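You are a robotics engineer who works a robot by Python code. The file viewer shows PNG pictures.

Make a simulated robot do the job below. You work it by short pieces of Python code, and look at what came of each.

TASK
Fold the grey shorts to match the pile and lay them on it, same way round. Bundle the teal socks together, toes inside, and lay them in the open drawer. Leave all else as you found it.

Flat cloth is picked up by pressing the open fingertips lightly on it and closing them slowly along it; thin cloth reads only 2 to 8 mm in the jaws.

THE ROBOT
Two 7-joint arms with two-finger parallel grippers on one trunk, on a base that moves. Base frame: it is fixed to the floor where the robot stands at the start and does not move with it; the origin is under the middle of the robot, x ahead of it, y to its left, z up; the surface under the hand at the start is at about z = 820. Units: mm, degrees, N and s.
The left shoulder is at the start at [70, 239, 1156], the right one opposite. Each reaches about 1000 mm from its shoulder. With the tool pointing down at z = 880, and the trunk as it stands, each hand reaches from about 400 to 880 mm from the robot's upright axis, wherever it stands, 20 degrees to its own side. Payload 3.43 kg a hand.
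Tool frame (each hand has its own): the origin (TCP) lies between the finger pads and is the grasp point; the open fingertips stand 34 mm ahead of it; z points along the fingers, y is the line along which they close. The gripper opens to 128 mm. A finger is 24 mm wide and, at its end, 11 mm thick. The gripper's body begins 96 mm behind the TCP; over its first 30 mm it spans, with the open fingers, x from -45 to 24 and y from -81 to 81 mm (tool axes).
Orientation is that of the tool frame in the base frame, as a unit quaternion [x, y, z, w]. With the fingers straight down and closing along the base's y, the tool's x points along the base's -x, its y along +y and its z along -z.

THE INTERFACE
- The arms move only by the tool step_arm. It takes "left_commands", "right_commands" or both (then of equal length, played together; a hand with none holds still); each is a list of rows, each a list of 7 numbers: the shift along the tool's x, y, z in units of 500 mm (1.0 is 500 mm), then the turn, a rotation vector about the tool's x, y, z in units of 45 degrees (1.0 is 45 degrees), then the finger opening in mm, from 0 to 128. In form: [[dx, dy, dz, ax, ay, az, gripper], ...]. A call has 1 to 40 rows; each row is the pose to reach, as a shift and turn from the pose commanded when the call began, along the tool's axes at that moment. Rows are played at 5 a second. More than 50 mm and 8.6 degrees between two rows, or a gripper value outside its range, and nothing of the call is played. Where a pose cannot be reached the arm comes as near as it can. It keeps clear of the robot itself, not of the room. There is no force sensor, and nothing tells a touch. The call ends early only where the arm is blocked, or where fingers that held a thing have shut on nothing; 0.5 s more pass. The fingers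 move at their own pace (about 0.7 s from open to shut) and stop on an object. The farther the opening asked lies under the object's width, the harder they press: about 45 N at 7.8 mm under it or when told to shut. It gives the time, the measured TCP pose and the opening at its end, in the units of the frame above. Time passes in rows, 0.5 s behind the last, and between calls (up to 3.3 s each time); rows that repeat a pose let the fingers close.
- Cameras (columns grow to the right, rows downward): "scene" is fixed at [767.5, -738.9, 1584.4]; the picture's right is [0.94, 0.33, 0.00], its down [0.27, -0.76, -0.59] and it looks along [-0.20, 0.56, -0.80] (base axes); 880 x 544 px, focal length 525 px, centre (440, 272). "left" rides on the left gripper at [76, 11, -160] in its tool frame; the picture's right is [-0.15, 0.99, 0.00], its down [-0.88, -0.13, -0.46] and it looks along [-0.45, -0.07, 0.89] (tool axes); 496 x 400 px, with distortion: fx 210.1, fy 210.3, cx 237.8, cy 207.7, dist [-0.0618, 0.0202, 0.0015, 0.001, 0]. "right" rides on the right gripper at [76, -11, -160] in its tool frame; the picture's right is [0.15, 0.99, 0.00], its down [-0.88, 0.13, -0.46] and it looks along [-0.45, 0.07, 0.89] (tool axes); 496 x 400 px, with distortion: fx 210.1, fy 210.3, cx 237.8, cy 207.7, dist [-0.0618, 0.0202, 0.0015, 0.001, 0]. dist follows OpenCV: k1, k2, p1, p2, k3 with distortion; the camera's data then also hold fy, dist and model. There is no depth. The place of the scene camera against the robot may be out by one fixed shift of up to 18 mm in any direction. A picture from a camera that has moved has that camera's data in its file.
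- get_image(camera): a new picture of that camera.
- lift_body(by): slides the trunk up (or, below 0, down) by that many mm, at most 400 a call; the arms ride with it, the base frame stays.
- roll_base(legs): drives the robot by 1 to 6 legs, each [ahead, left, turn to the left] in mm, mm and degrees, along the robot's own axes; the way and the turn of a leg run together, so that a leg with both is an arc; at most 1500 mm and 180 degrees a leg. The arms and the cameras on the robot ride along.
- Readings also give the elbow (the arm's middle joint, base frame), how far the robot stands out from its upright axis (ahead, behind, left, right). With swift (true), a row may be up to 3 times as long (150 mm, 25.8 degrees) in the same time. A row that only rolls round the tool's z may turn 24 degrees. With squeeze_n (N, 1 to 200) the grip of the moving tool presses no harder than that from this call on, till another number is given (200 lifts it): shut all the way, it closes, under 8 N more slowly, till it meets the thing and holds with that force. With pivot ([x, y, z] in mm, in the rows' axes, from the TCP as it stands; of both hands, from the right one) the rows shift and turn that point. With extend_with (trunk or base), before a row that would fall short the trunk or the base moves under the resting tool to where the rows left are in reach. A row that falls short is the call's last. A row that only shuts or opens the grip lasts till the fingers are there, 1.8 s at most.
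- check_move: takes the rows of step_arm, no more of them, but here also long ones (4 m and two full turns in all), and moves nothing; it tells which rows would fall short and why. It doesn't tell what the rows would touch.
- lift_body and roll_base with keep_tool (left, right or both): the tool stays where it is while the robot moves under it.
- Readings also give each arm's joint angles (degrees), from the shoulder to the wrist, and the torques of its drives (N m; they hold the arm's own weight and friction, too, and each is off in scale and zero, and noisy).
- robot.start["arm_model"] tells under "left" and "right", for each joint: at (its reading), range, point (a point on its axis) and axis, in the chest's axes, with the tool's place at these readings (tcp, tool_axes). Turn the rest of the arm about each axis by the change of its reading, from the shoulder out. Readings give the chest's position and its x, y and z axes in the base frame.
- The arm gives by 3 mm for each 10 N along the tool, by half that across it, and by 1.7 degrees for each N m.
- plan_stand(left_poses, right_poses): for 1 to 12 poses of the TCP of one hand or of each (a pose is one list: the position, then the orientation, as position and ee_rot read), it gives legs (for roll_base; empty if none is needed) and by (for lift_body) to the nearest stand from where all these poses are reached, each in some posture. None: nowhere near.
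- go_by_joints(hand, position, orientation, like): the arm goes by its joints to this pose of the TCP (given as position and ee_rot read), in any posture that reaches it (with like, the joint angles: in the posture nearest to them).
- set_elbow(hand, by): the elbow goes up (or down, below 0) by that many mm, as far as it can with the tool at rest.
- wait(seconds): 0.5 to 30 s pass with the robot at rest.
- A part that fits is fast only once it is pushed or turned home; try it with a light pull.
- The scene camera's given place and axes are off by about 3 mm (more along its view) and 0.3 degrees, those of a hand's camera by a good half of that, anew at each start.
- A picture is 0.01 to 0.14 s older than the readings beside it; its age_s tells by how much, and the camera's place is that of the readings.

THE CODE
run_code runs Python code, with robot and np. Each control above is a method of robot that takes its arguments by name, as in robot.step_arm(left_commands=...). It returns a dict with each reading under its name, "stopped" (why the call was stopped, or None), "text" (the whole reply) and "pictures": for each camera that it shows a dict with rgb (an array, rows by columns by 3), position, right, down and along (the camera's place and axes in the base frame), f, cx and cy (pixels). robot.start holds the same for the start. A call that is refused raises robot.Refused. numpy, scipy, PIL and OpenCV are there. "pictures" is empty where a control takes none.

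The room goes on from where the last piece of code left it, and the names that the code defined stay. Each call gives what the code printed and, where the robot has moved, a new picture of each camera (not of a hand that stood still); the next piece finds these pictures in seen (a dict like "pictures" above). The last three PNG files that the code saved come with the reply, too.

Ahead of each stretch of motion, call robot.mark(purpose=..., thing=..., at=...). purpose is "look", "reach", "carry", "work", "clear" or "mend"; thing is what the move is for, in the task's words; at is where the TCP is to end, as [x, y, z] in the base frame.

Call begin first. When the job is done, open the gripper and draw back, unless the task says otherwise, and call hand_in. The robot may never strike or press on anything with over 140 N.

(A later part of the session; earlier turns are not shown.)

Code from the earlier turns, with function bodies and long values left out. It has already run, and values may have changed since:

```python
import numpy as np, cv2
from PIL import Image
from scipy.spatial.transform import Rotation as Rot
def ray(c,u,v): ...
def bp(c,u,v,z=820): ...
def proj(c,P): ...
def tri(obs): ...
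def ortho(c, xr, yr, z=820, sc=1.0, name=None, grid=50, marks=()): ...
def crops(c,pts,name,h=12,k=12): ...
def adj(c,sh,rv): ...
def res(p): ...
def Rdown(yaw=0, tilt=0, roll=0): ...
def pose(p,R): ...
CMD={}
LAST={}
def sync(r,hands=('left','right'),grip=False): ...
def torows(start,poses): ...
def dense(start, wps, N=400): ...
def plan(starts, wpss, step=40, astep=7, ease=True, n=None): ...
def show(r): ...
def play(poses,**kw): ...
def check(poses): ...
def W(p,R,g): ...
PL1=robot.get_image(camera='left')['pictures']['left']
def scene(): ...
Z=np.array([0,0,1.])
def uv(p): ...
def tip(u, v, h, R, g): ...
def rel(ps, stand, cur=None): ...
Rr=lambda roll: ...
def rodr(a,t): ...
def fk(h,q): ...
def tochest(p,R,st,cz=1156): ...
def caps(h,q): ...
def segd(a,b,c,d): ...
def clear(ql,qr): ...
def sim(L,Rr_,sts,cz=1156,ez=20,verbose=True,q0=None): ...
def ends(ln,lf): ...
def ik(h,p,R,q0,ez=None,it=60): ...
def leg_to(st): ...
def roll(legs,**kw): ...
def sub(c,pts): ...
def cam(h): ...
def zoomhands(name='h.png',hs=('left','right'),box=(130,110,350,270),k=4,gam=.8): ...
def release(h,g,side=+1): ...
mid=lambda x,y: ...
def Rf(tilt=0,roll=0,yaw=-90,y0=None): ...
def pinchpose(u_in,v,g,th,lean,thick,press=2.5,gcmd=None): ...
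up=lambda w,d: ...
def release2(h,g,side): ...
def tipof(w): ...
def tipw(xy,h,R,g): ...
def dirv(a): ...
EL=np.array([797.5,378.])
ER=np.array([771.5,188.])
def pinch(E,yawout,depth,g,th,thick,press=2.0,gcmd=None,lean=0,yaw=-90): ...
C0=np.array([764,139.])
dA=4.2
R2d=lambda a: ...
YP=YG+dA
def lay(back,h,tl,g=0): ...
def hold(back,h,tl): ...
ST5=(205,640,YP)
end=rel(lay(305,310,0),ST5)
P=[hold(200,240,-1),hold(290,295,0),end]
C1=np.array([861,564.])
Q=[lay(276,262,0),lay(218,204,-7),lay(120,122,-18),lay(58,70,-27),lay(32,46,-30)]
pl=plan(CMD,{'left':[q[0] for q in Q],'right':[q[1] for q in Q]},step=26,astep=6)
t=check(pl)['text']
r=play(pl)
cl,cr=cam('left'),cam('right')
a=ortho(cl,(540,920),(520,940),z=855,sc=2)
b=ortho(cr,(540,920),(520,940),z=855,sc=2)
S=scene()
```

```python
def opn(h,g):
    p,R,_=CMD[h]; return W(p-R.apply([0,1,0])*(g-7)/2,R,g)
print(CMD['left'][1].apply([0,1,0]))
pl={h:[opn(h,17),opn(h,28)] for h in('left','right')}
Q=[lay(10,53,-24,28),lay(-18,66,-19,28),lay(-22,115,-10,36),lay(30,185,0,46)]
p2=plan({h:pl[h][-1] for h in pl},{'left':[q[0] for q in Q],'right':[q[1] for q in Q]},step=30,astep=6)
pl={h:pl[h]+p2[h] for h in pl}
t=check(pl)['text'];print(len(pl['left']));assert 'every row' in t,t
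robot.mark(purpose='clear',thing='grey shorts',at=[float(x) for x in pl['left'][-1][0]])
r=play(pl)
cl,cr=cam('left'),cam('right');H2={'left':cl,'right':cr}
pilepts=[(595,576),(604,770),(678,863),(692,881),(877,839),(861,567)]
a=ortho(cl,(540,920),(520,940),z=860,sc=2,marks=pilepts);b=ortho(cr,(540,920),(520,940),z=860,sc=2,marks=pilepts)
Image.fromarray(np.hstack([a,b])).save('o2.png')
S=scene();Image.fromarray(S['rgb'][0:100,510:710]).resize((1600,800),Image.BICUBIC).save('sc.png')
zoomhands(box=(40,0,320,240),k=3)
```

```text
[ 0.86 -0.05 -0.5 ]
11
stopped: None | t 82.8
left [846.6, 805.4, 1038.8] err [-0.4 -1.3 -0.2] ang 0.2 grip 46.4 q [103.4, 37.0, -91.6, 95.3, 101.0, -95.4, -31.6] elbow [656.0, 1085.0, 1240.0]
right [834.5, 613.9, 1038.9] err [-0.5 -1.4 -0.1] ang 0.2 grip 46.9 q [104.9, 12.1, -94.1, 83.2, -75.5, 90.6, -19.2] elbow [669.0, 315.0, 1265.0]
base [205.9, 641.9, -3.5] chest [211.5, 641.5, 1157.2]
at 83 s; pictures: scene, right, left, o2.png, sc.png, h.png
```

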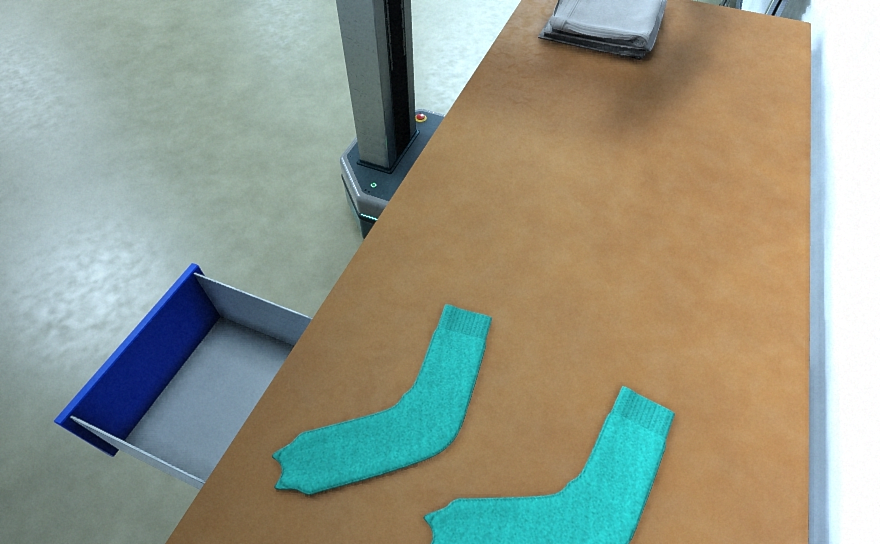

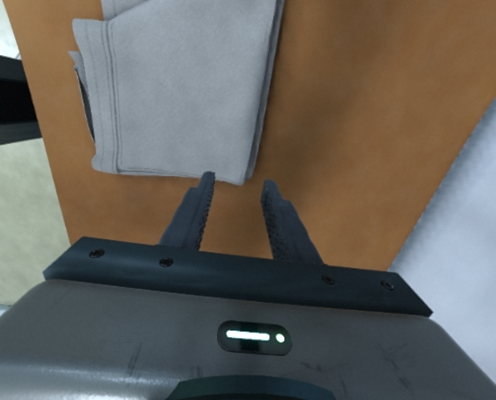

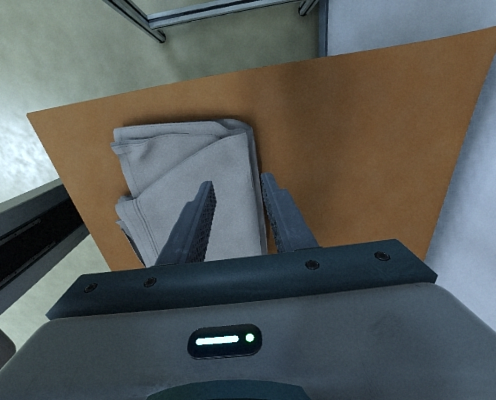

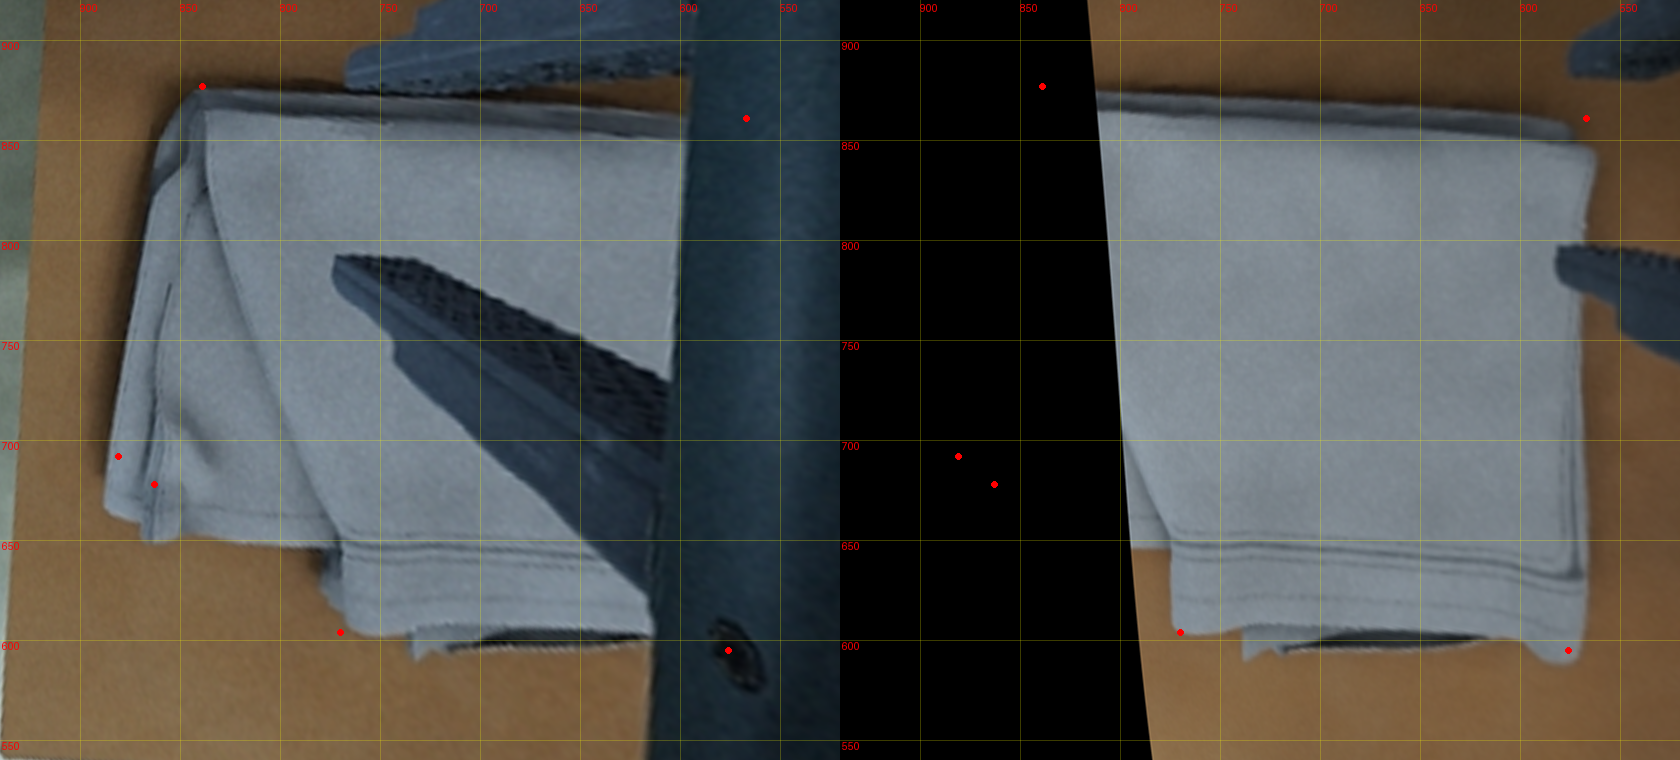

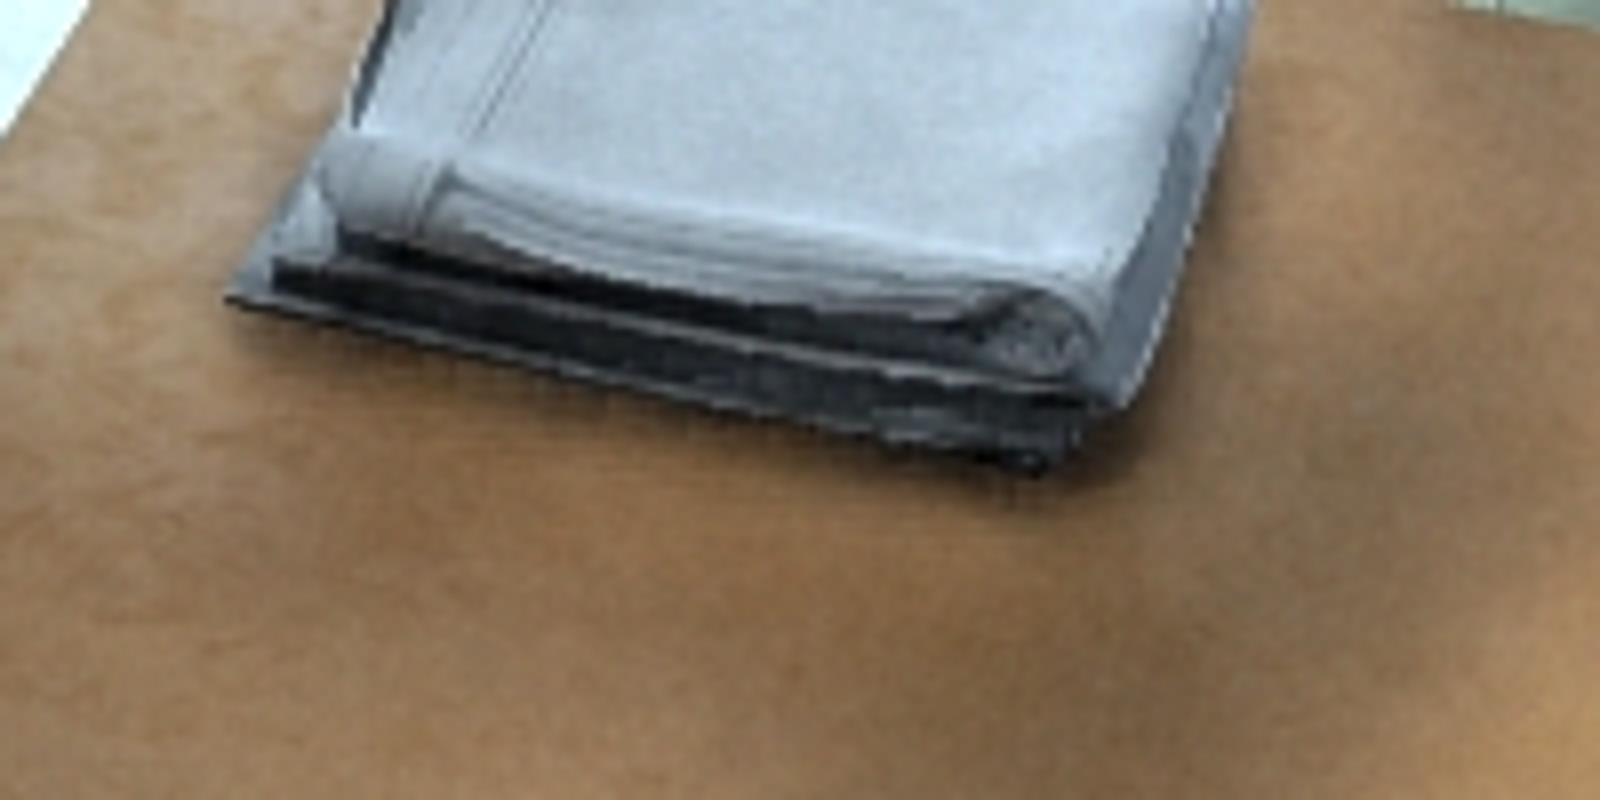

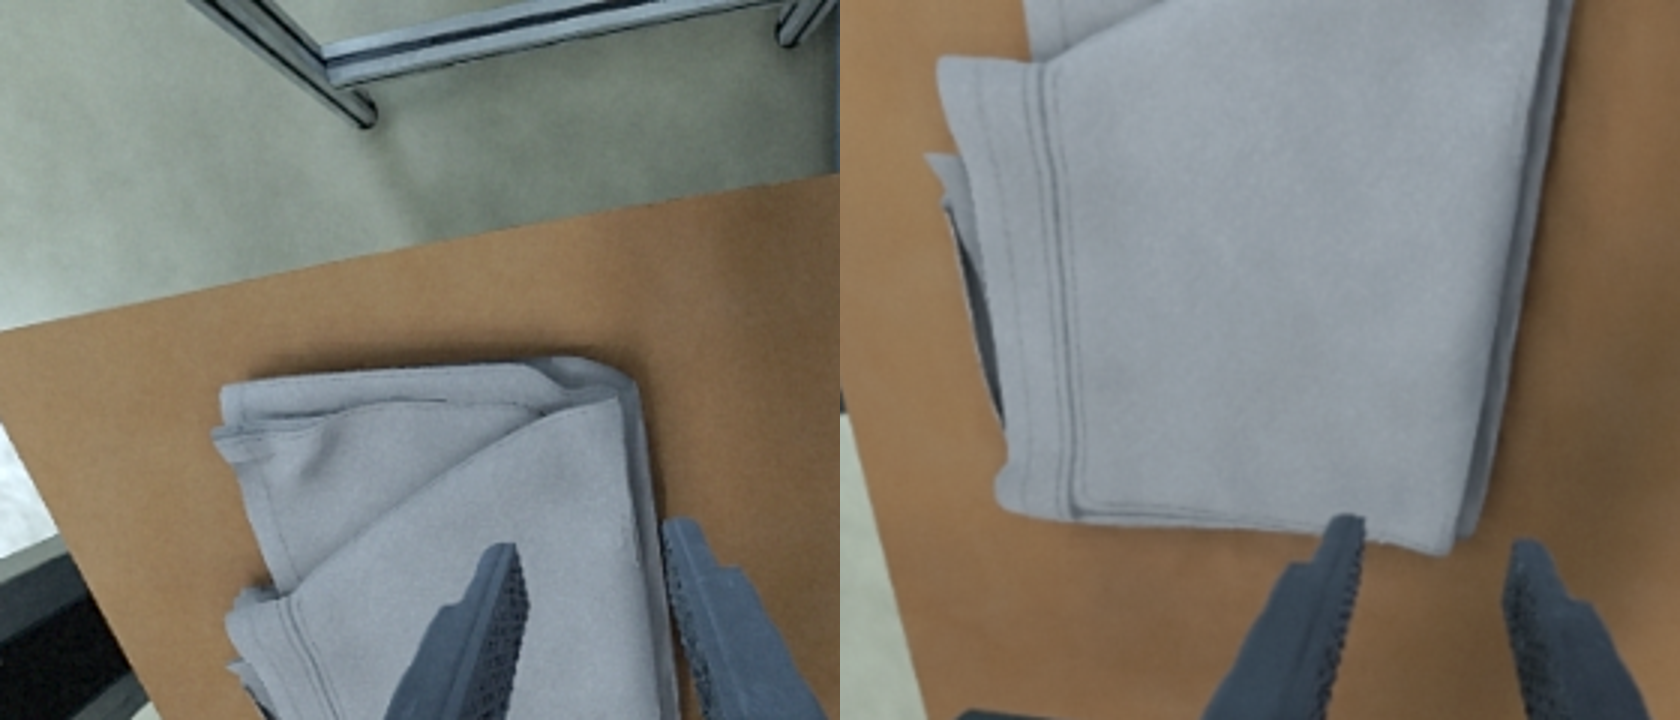

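```python
S=scene();S0sock=S
ortho(S,(420,1040),(-720,-240),z=823,sc=2,name='o1.png')
Ec=np.array([660.5,-282.]);Et=np.array([484.,-619.]);AC,AT=91,-143.6
T12=lambda p:np.array([922,-335.])+R2d(-13.9)@(np.array(p)-np.array([620,-283.]))
Ec2,Et2=T12(Ec),T12(Et);print(Ec2,Et2)
ST6=(200,-130,-30)
gl=pinch(Ec2,AC-13.9,28,44,4,3);gr=pinch(Et2,AT-13.9,36,48,4,3,yaw=90)
dl=pinch(Ec,AC,28,4,4,12);dr=pinch(Et,AT,36,4,4,12,yaw=90)
Ls=[up(gl,100),gl,up(gl,100),up(dl,90),dl];Rs=[up(gr,100),gr,up(gr,100),up(dr,90),dr]
sim(Ls,Rs,[ST6]*5)
print(check({'left':rel(Ls,ST6),'right':rel(Rs,ST6)})['text'],leg_to(ST6),rel(Ls,ST6)[0][0],rel(Rs,ST6)[0][0])
```

```text
[ 961.55 -343.76] [ 709.27 -628.49]
[ 95.  24. -95.  61.  98. -86.  54.] [ 96.  30. -96.  83. -84.  84. -90.] err 0 0 marg 29 31 clear 218
[ 87.  23. -96.  60.  94. -79.  53.] [  89.   30. -100.   82.  -89.   76.  -90.] err 0 0 marg 36 39 clear 218
[ 94.  24. -94.  61.  97. -87.  54.] [ 97.  30. -97.  83. -84.  84. -90.] err 0 0 marg 28 31 clear 218
[ 98.  30. -95. 122.  94. -83. 122.] [ 99.  55. -96. 123. -85.  84. -88.] err 0 0 marg 22 21 clear 181
[  90.   30. -100.  122.   83.  -78.  123.] [ 89.  54. -99. 123. -96.  78. -87.] err 0 0 marg 22 21 clear 181
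every row is in reach [218.75362319782235, -747.4944907683453, -26.5] [983.69 786.83 953.38] [890.44 430.33 953.24]
at 83 s; pictures: scene, o1.png
```

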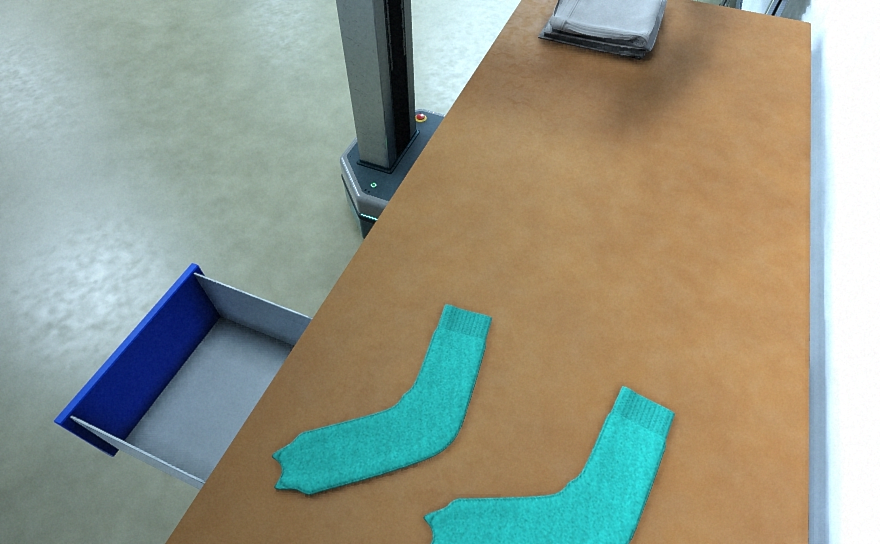

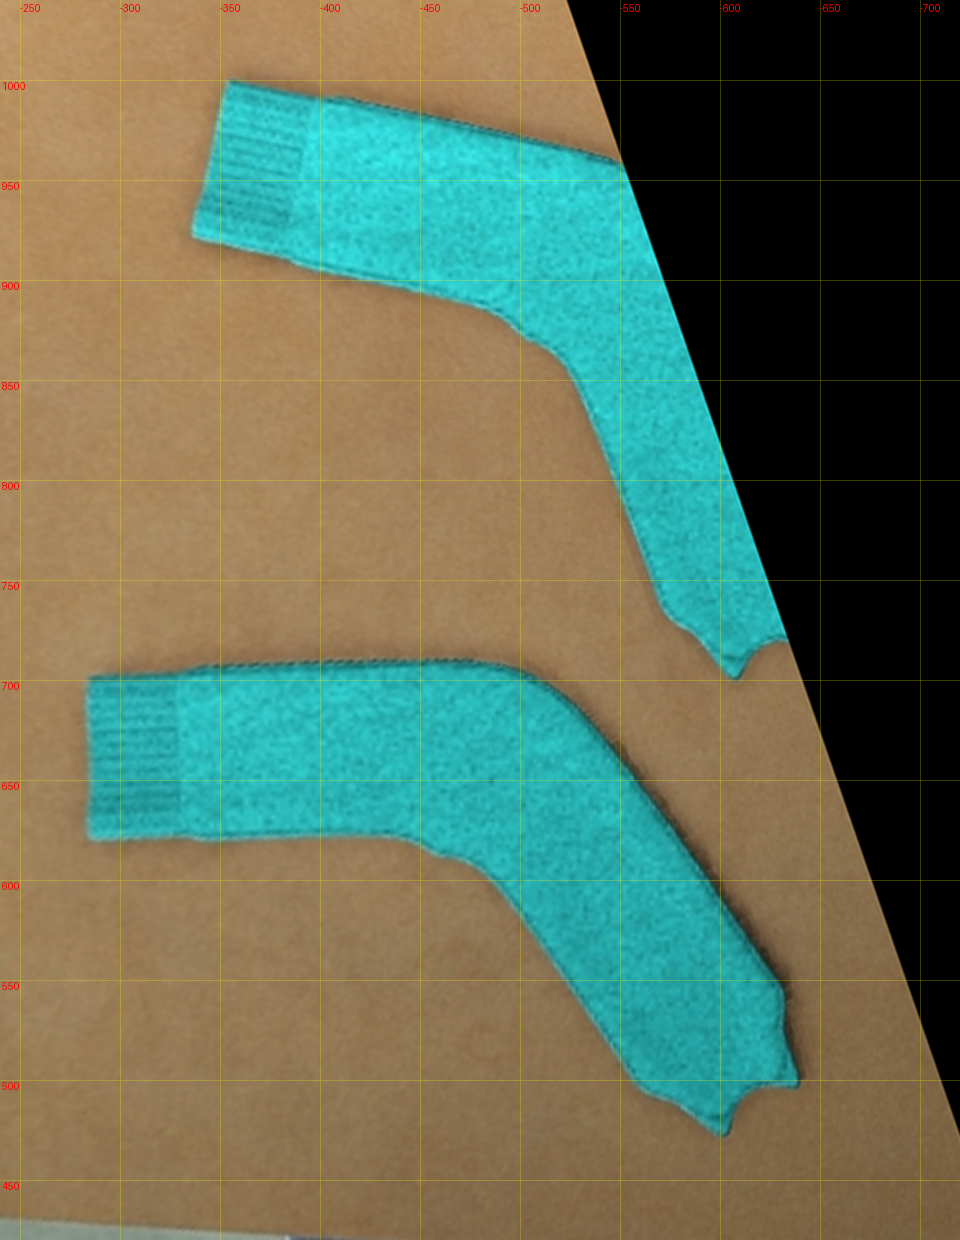

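```python
pl=plan(CMD,{'left':rel([up(gl,100)],ST6),'right':rel([up(gr,100)],ST6)},step=46,astep=8.2)
t=check(pl)['text'];assert 'every row' in t,t
o=sim(pl['left'],pl['right'],[LAST['robot x, y, heading']]*len(pl['left']),verbose=False);print(o[:,4].min(),[np.round(p[0]) for p in pl['left'][::3]])
robot.mark(purpose='reach',thing='teal socks',at=[float(x) for x in gl[0]])
r=play(pl)
if not r['stopped']:
    r=roll([leg_to(ST6)])
    cl,cr=cam('left'),cam('right')
    a=ortho(cl,(870,1050),(-440,-260),z=823,sc=4,grid=20,marks=[Ec2+dirv(AC-13.9)*d for d in(-28,16)]);b=ortho(cr,(640,820),(-710,-530),z=823,sc=4,grid=20,marks=[Et2+dirv(AT-13.9)*d for d in(-36,12)])
    Image.fromarray(np.hstack([a,b])).save('o2.png')
```

```text
42.20289766551343 [array([ 852.,  806., 1036.]), array([ 881.,  802., 1018.]), array([911., 797., 999.]), array([942., 793., 980.]), array([972., 788., 960.])]
stopped: None | t 87.1
left [983.2, 785.9, 953.2] err [-0.5 -0.9 -0.2] ang 0.3 grip 43.3 q [96.7, 24.5, -98.2, 62.8, 100.0, -84.8, 54.7] elbow [700.0, 999.0, 1200.0]
right [890.1, 429.1, 952.6] err [-0.3 -1.2 -0.6] ang 0.4 grip 46.9 q [95.5, 31.1, -93.8, 84.2, -85.2, 85.3, -89.4] elbow [631.0, 181.0, 1192.0]
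base [205.8, 642.0, -3.5] chest [211.8, 640.5, 1157.2]
stopped: None | t 91.7
left [962.4, -352.2, 953.1] err [0. 0. 0.] ang 0.0 grip 43.3 q [96.7, 24.5, -98.2, 62.7, 100.1, -84.8, 54.6] elbow [804.0, -35.0, 1200.0]
right [719.6, -629.0, 952.5] err [0. 0. 0.] ang 0.0 grip 46.9 q [95.5, 31.0, -93.9, 84.5, -85.4, 85.3, -89.0] elbow [377.0, -735.0, 1192.0]
base [203.7, -127.7, -30.1] chest [207.0, -137.8, 1157.2]
at 92 s; pictures: scene, right, left, o2.png
```

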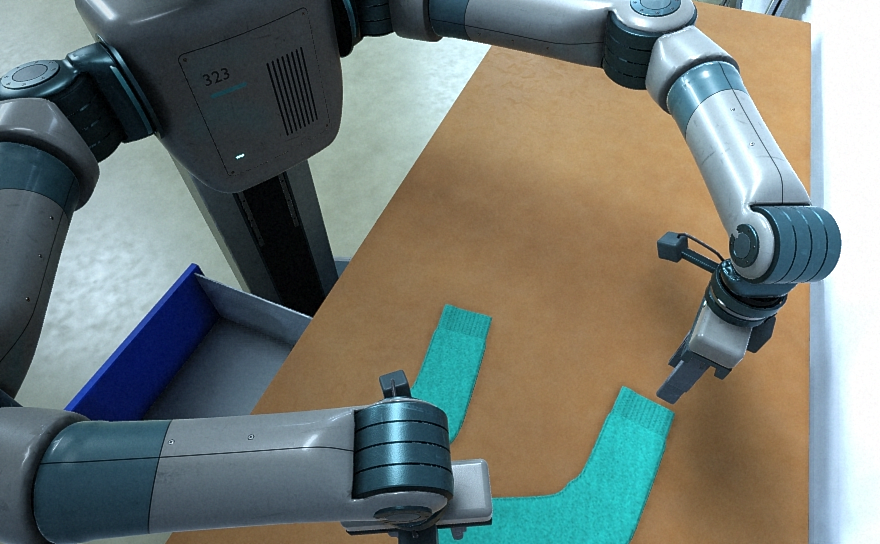

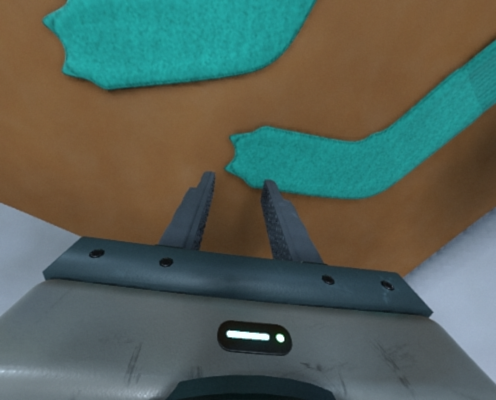

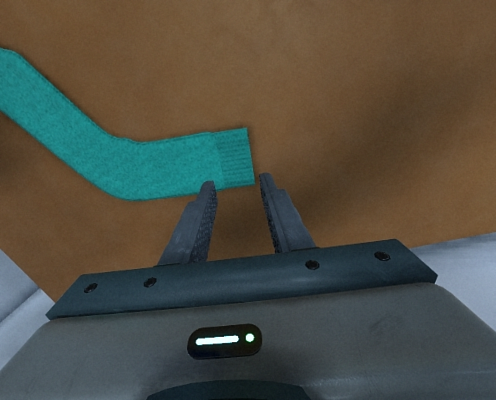

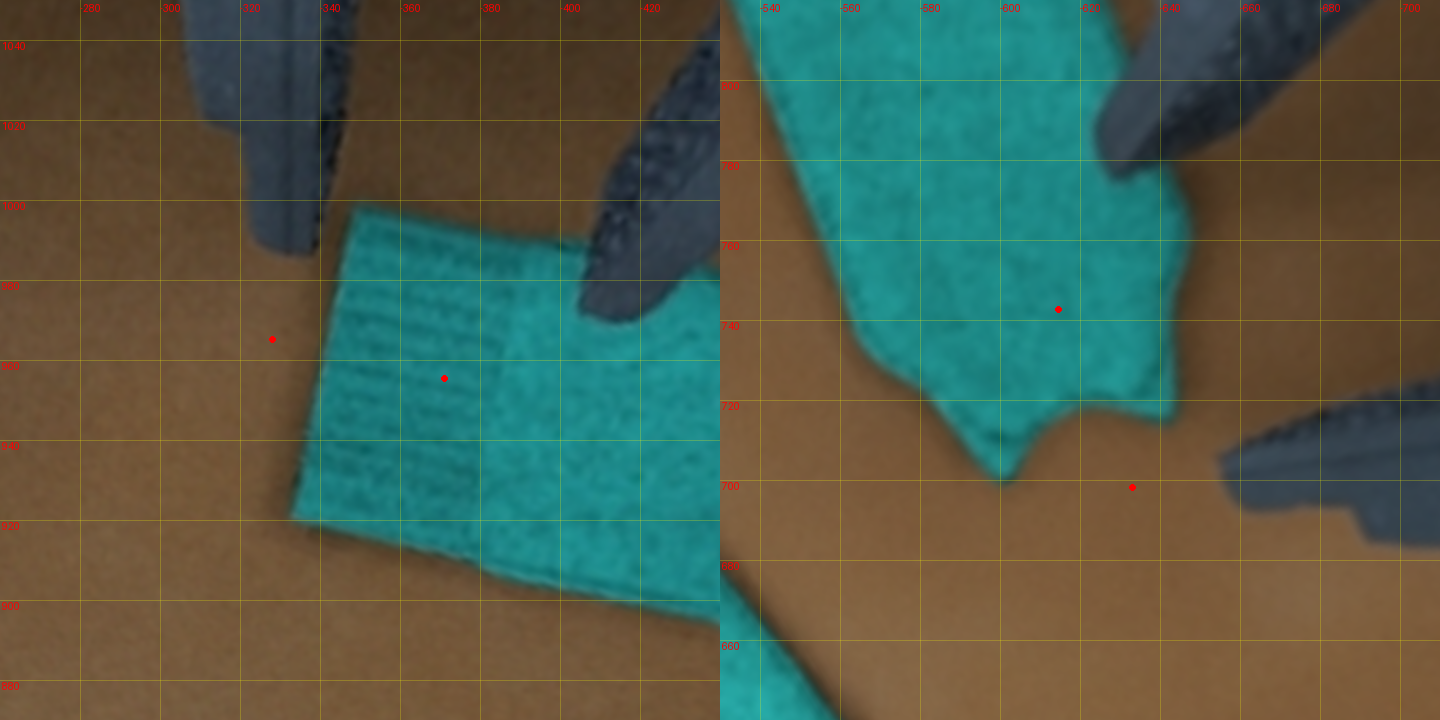

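```python
print(bp(cr,44,19.5,823),bp(cr,63,70.5,823))
Ec2=np.array([959.5,-340.]);Et2=np.array([707.5,-622.]);AC2,AT2=78.3,-159
gl=pinch(Ec2,AC2,28,42,4,3.5);gr=pinch(Et2,AT2,37,44,4,3.5,yaw=90)
pl=plan(CMD,{'left':[up(gl,22),gl],'right':[up(gr,22),gr]},step=28)
r=play(pl)
zoomhands(box=(150,100,330,240),k=5)
```

```text
[ 472.78 -593.99  823.  ] [ 497.11 -631.05  823.  ]
stopped: None | t 93.3
left [958.5, -344.0, 856.4] err [-0.1  0.6  2.4] ang 0.4 grip 43.3 q [89.8, 25.7, -100.5, 64.8, 96.5, -76.7, 56.4] elbow [806.9, -27.0, 1149.0]
right [719.6, -617.2, 857.5] err [0.3 0.3 3.6] ang 0.2 grip 43.9 q [88.1, 30.1, -96.3, 85.0, -91.6, 78.5, -86.1] elbow [384.0, -732.0, 1140.0]
base [203.7, -127.7, -30.1] chest [206.2, -137.0, 1156.0]
at 93 s; pictures: scene, right, left, h.png
```

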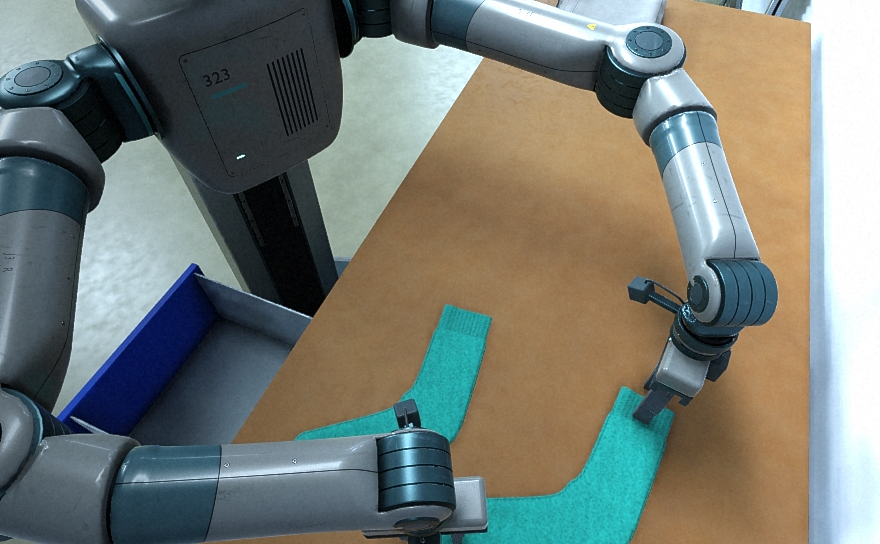

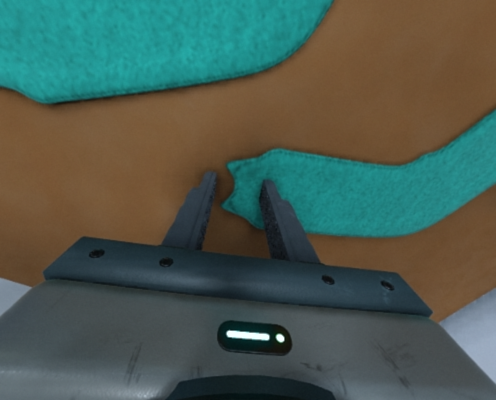

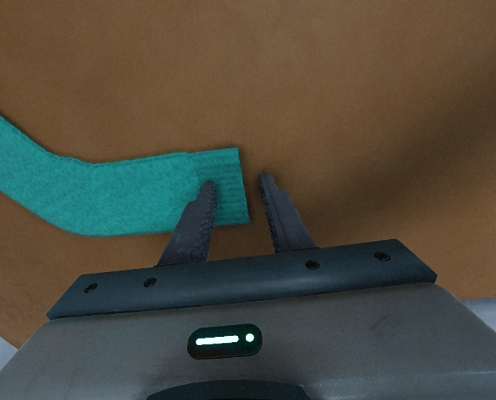

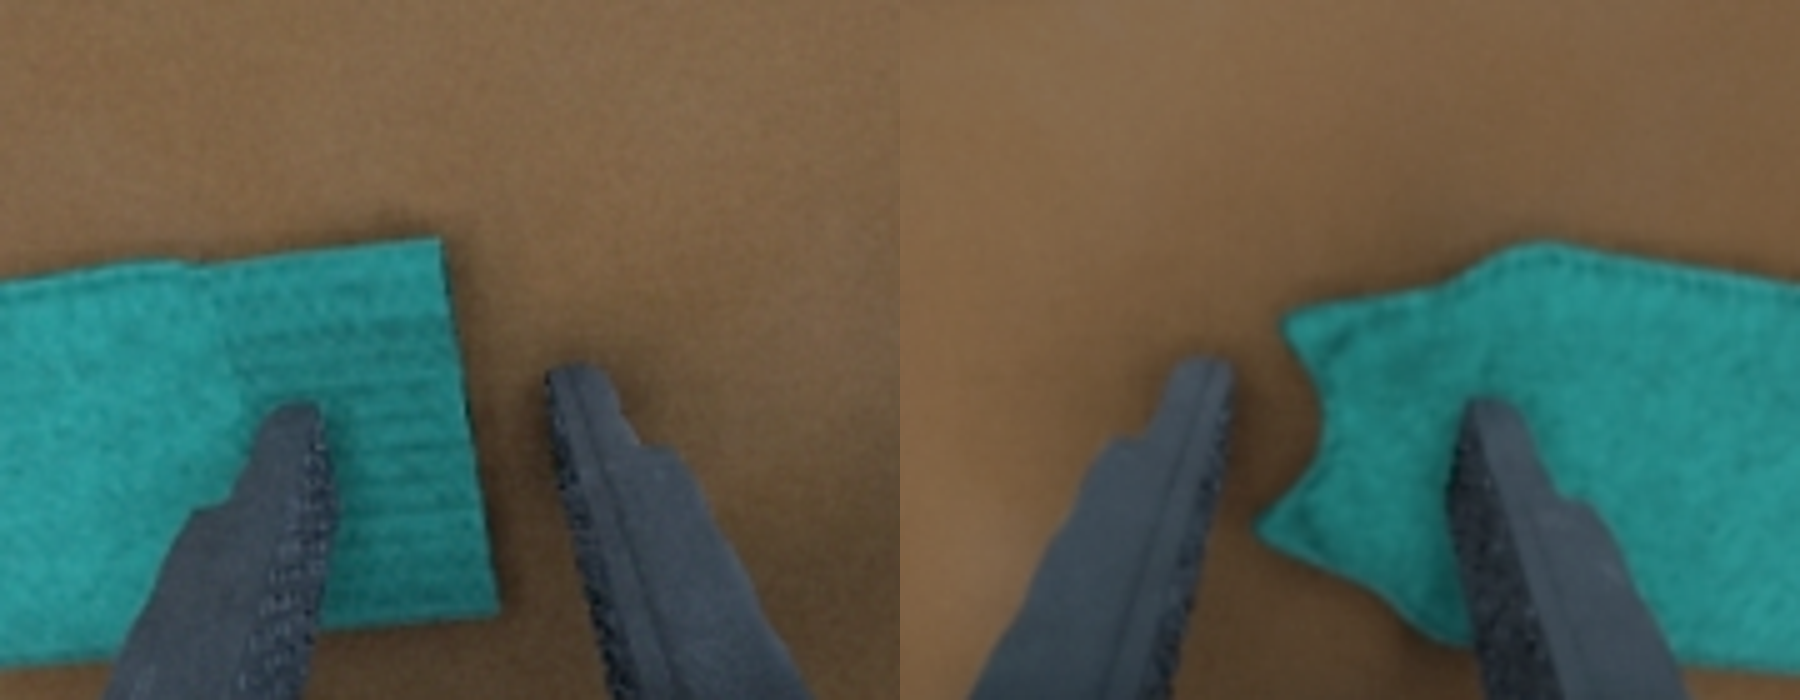

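```python
gs=[37,31,25,19,13,7,5,5]; th=[5,6,7,8,8,8,8,8]; gc=[43,37,31,25,19,12,0,0]
pl={'left':[pinch(Ec2,AC2,28,g,t,3.5,gcmd=c) for g,t,c in zip(gs,th,gc)],'right':[pinch(Et2,AT2,37,g,t,4,gcmd=c,yaw=90) for g,t,c in zip(gs,th,gc)]}
r=play(pl,squeeze_n=28)
zoomhands(box=(150,100,330,240),k=5)
Ec=np.array([660.5,-278.]);Et=np.array([485,-612.5]);AC,AT=91.5,-145
nrm=np.array([.89,-.455])
def carry(f,off,h,slack=4):
    out=[]
    for E2,A2,E,A,d,yw in((Ec2,AC2,Ec,AC,28,-90),(Et2,AT2,Et,AT,37,90)):
        a=A2+(A-A2)*f; e=E2+(E-E2)*f+nrm*off
        out.append(tipw(e-dirv(a)*(d-2.5+slack),h,Rf(-8,0,yw,a),0))
    return out
if min(r['left_gripper_width'],r['right_gripper_width'])>1.5:
    P=[carry(0.02,0,30),carry(.2,0,90),carry(1,75,100)]
    pl=plan(CMD,{'left':[p[0] for p in P],'right':[p[1] for p in P]},step=32)
    t=check(pl)['text'];assert 'every row' in t,t
    robot.mark(purpose='carry',thing='teal socks',at=[float(x) for x in carry(1,0,10)[0][0]])
    r=play(pl)
```

```text
stopped: None | t 95.7
left [954.8, -360.0, 856.5] err [-0.5  0.4  1.7] ang 0.2 grip 2.5 q [88.8, 25.8, -98.5, 64.8, 97.1, -74.3, 56.2] elbow [807.0, -26.0, 1143.0]
right [735.9, -610.4, 857.1] err [0.6 0.9 1.8] ang 0.4 grip 2.5 q [87.1, 30.2, -95.0, 85.0, -92.7, 74.9, -86.0] elbow [383.0, -732.0, 1134.0]
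base [203.8, -127.7, -30.1] chest [206.2, -136.9, 1155.7]
stopped: None | t 98.6
left [727.7, -336.3, 953.7] err [-0.2  0.6  0. ] ang 0.3 grip 2.5 q [101.0, 32.2, -99.0, 113.3, 94.0, -76.2, 111.9] elbow [806.0, 25.0, 1224.0]
right [579.5, -627.5, 953.6] err [ 0.1 -0.2 -0.1] ang 0.1 grip 2.3 q [95.9, 50.4, -92.6, 112.3, -85.6, 82.2, -93.3] elbow [245.0, -793.0, 1186.0]
base [203.7, -127.6, -30.1] chest [205.8, -137.5, 1155.8]
at 99 s; pictures: scene, right, left, h.png
```

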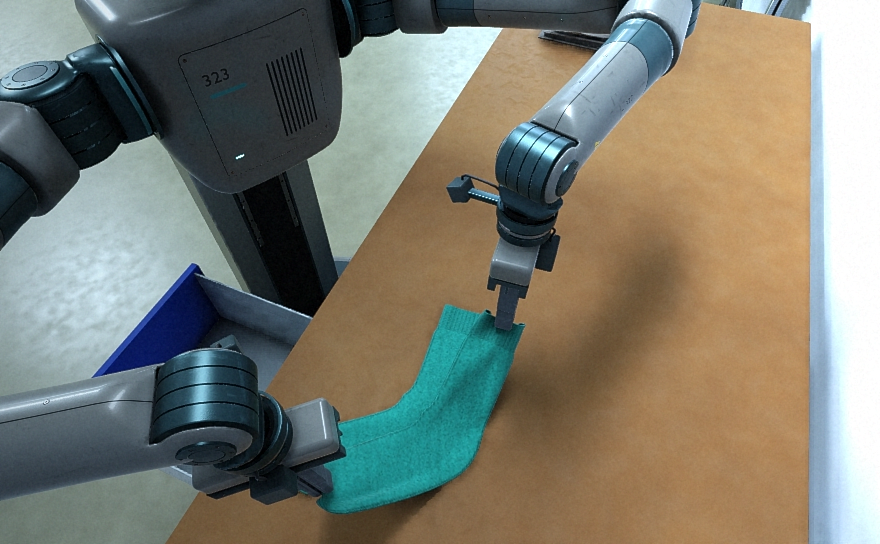

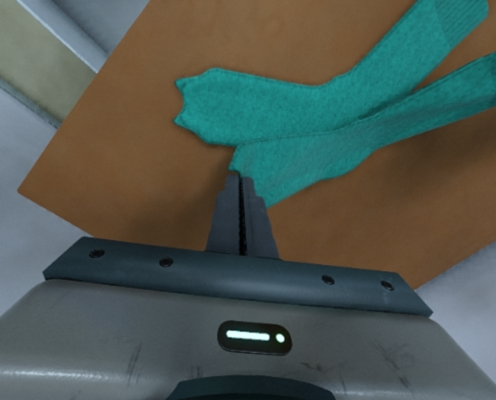

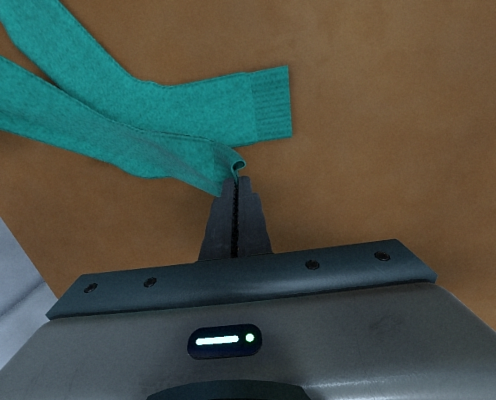

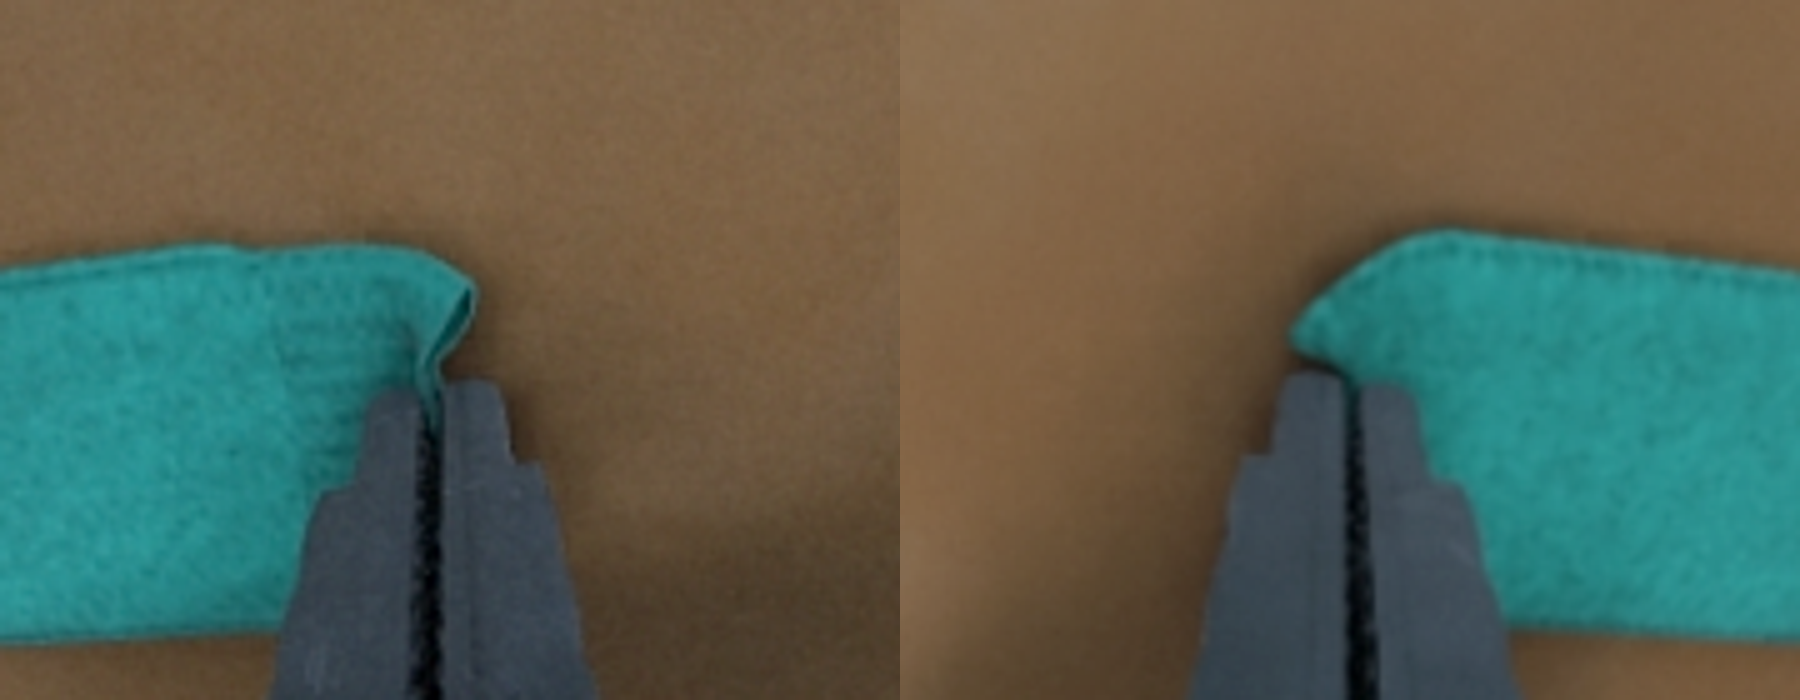

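```python
cl,cr=cam('left'),cam('right')
c1,c2=bp(cl,289,65,823),bp(cl,292,136.5,823);t1,t2=bp(cr,175,82,823),bp(cr,174,121,823)
print(c1,c2,t1,t2)
Ec=(c1+c2)[:2]/2;Et=(t1+t2)[:2]/2
P=[carry(1,38,58,3),carry(1,8,24,2),carry(1,-1,10,1)]
pl=plan(CMD,{'left':[p[0] for p in P],'right':[p[1] for p in P]},step=24)
t=check(pl)['text'];assert 'every row' in t,t
r=play(pl)
cl,cr=cam('left'),cam('right')
S=scene()
a=ortho(S,(440,760),(-680,-240),z=826,sc=2);b=ortho(cl,(440,760),(-680,-240),z=826,sc=2);c=ortho(cr,(440,760),(-680,-240),z=826,sc=2)
Image.fromarray(np.vstack([np.hstack([b,c]),np.hstack([a,ortho(S0sock,(440,760),(-680,-240),z=823,sc=2)])])).save('o2.png')
```

```text
[ 620.2  -281.26  823.  ] [ 700.4  -279.47  823.  ] [ 472.22 -596.23  823.  ] [ 497.2  -632.02  823.  ]
stopped: None | t 103.2
left [659.9, -301.5, 864.2] err [-0.1  0.2  0.5] ang 0.3 grip 2.5 q [93.1, 32.6, -104.4, 126.0, 79.7, -71.5, 126.2] elbow [811.0, 26.0, 1172.0]
right [508.3, -596.1, 863.3] err [-0.7 -0.1 -0.4] ang 0.1 grip 2.3 q [86.6, 56.5, -96.4, 126.0, -97.9, 75.6, -84.9] elbow [201.0, -802.0, 1140.0]
base [203.7, -127.6, -30.1] chest [205.2, -137.3, 1159.2]
at 103 s; pictures: scene, right, left, o2.png
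```

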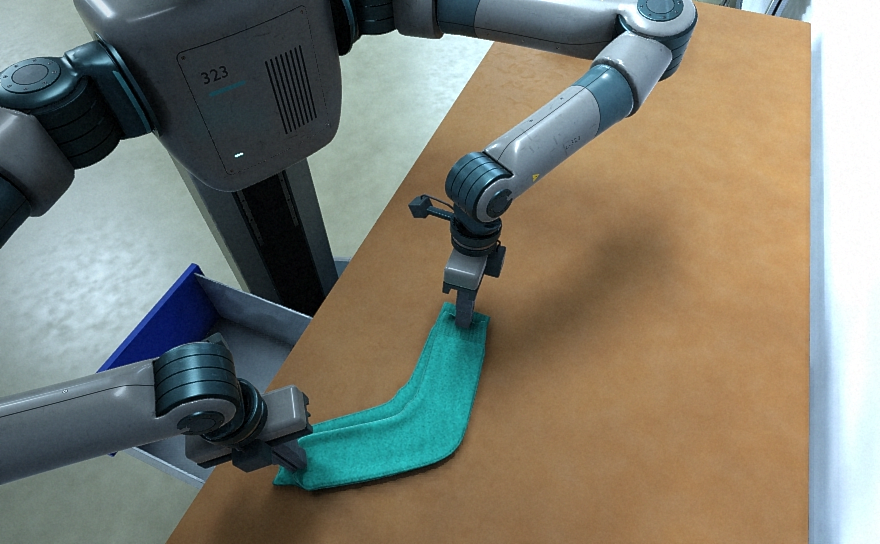

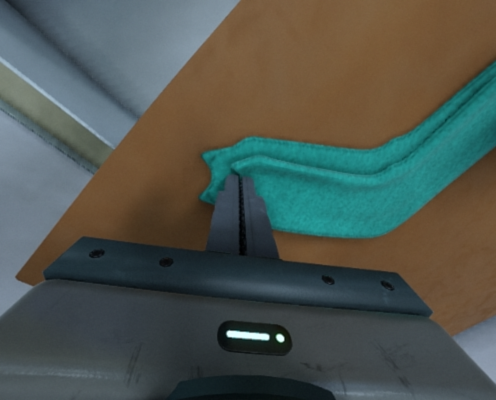

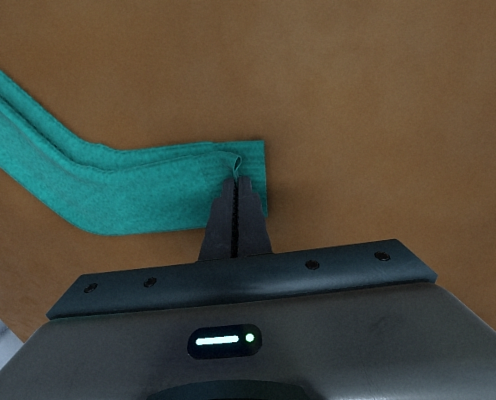

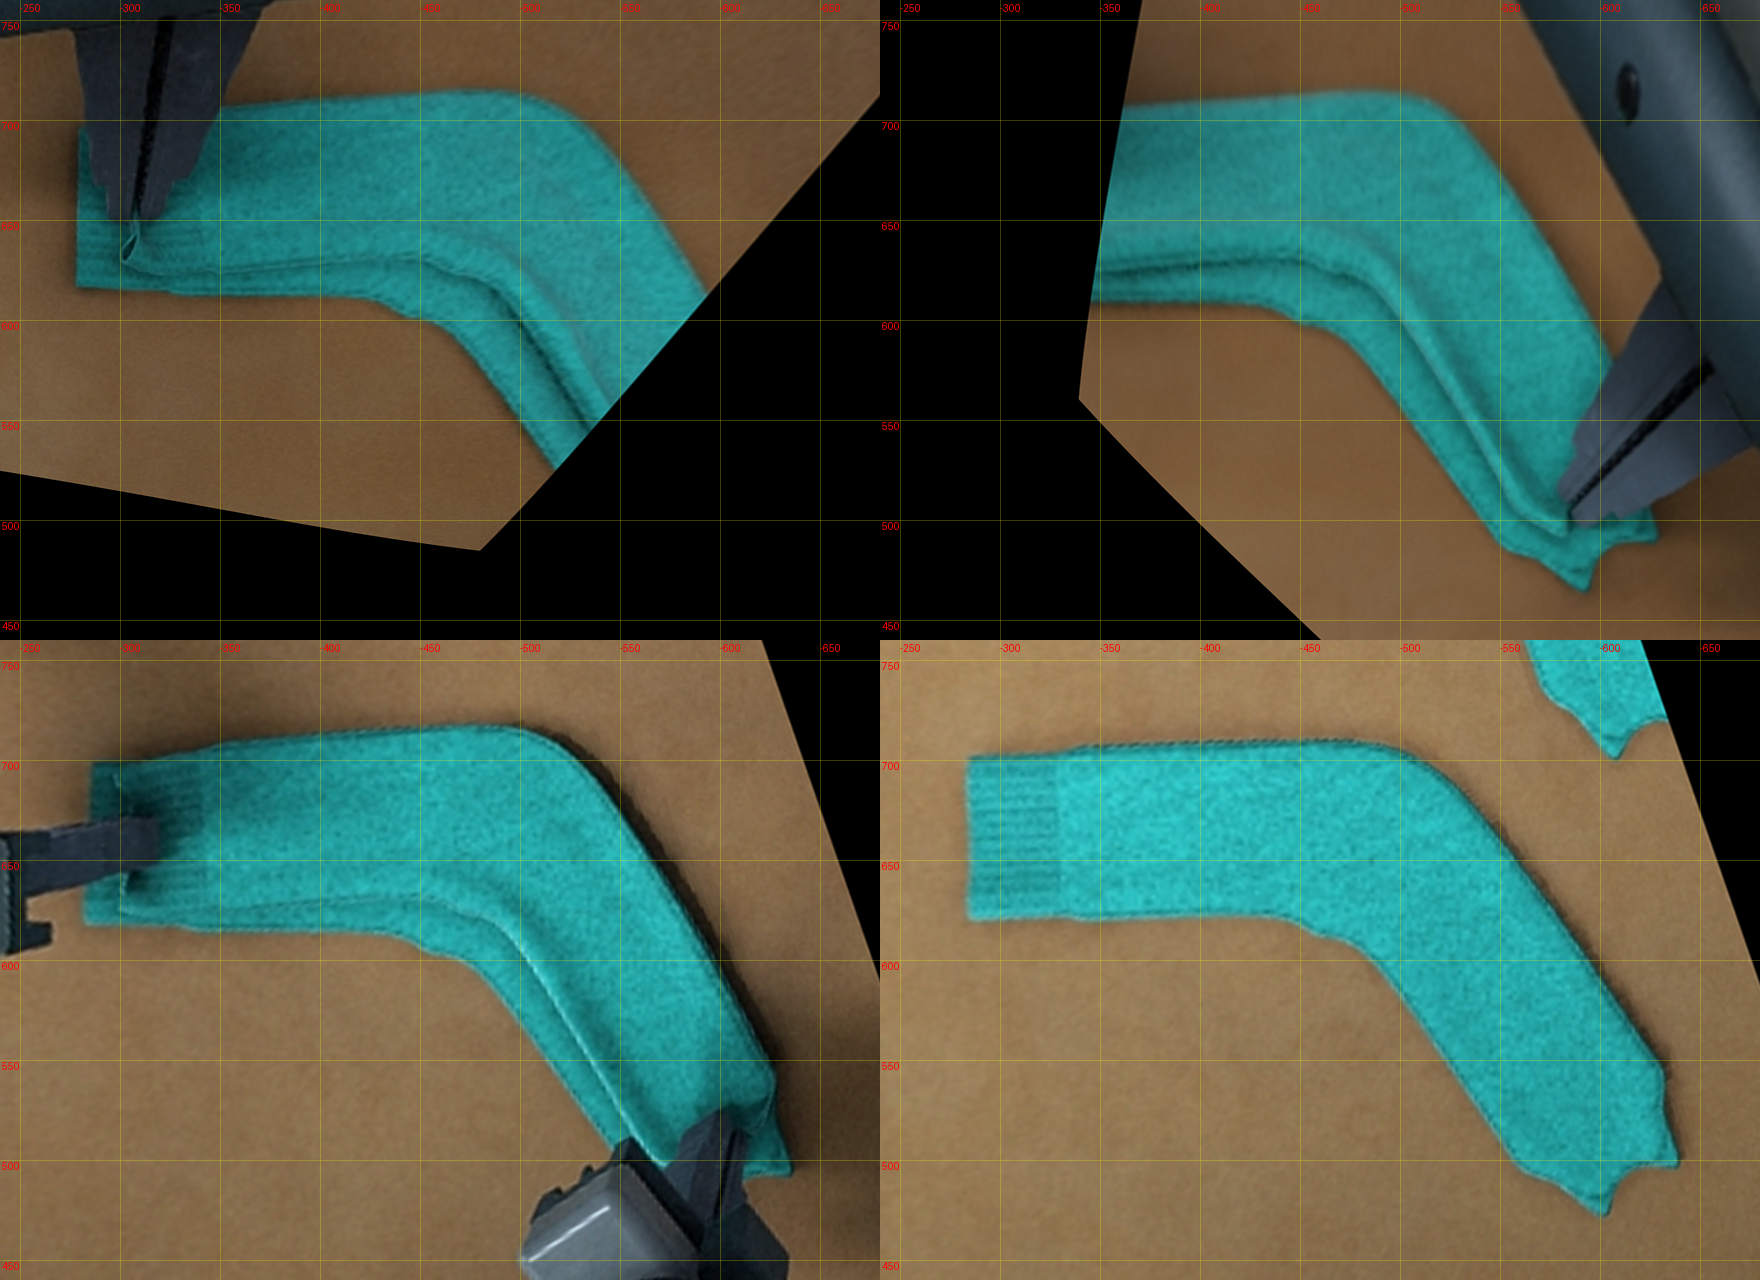

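```python
t1,t2=bp(cr,202,153.5,823),bp(cr,200.5,198.5,823);print(t1,t2)
Et=(t1+t2)[:2]/2;AT=-144.5
pL=CMD['left'];pR=CMD['right']
d3=lambda a:np.r_[dirv(a),0]
L=[W(pL[0]+d3(AC)*4+2*Z,pL[1],0),W(pL[0]+d3(AC)*8+1*Z,pL[1],0),W(pL[0]+d3(AC)*14+2*Z,pL[1],14),W(pL[0]+d3(AC)*21+5*Z,pL[1],28)]
R_=[W(pR[0]+d3(AT)*4+2*Z,pR[1],0),W(pR[0]+d3(AT)*8+1*Z,pR[1],0),W(pR[0]+d3(AT)*14+2*Z,pR[1],14),W(pR[0]+d3(AT)*21+6*Z,pR[1],30)]
park=W((770,-40,1060),Rdown(-70,0,0),40); park=W(park[0],Rot.from_rotvec(np.radians(30)*np.array([-.95,.3,0]))*park[1],40);print(park[1].apply([0,0,1]))
gr=pinch(Et,AT,42,52,6.5,7,yaw=90)
pa=plan({'left':L[-1]},{'left':[W(L[-1][0]+d3(AC)*25+45*Z,L[-1][1],32),park]},step=42,astep=8)['left']
pb=plan({'right':R_[-1]},{'right':[up(gr,24),gr]},n=5)['right']
pb=pb+[pb[-1]]*(len(pa)-len(pb))
pl={'left':L+pa,'right':R_+pb}
t=check(pl)['text'];print(len(pl['left']));assert 'every row' in t,t
robot.mark(purpose='reach',thing='teal socks',at=[float(x) for x in gr[0]])
r=play(pl)
zoomhands(box=(110,60,370,260),k=3)
```

```text
[ 465.15 -592.06  823.  ] [ 493.24 -629.04  823.  ]
[-0.15 -0.48 -0.87]
18
stopped: None | t 108.0
left [770.0, -39.6, 1059.7] err [ 0.   0.4 -0.3] ang 0.1 grip 38.2 q [104.0, 84.0, -86.3, 122.1, 118.8, -80.2, 0.1] elbow [658.0, 366.0, 1179.0]
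right [489.3, -602.9, 858.4] err [0.1 0.5 2.6] ang 0.5 grip 51.5 q [87.5, 58.1, -98.2, 127.1, -98.0, 76.4, -86.0] elbow [188.0, -804.0, 1142.0]
base [203.7, -127.6, -30.1] chest [204.7, -135.3, 1157.4]
at 108 s; pictures: scene, right, left, h.png
```

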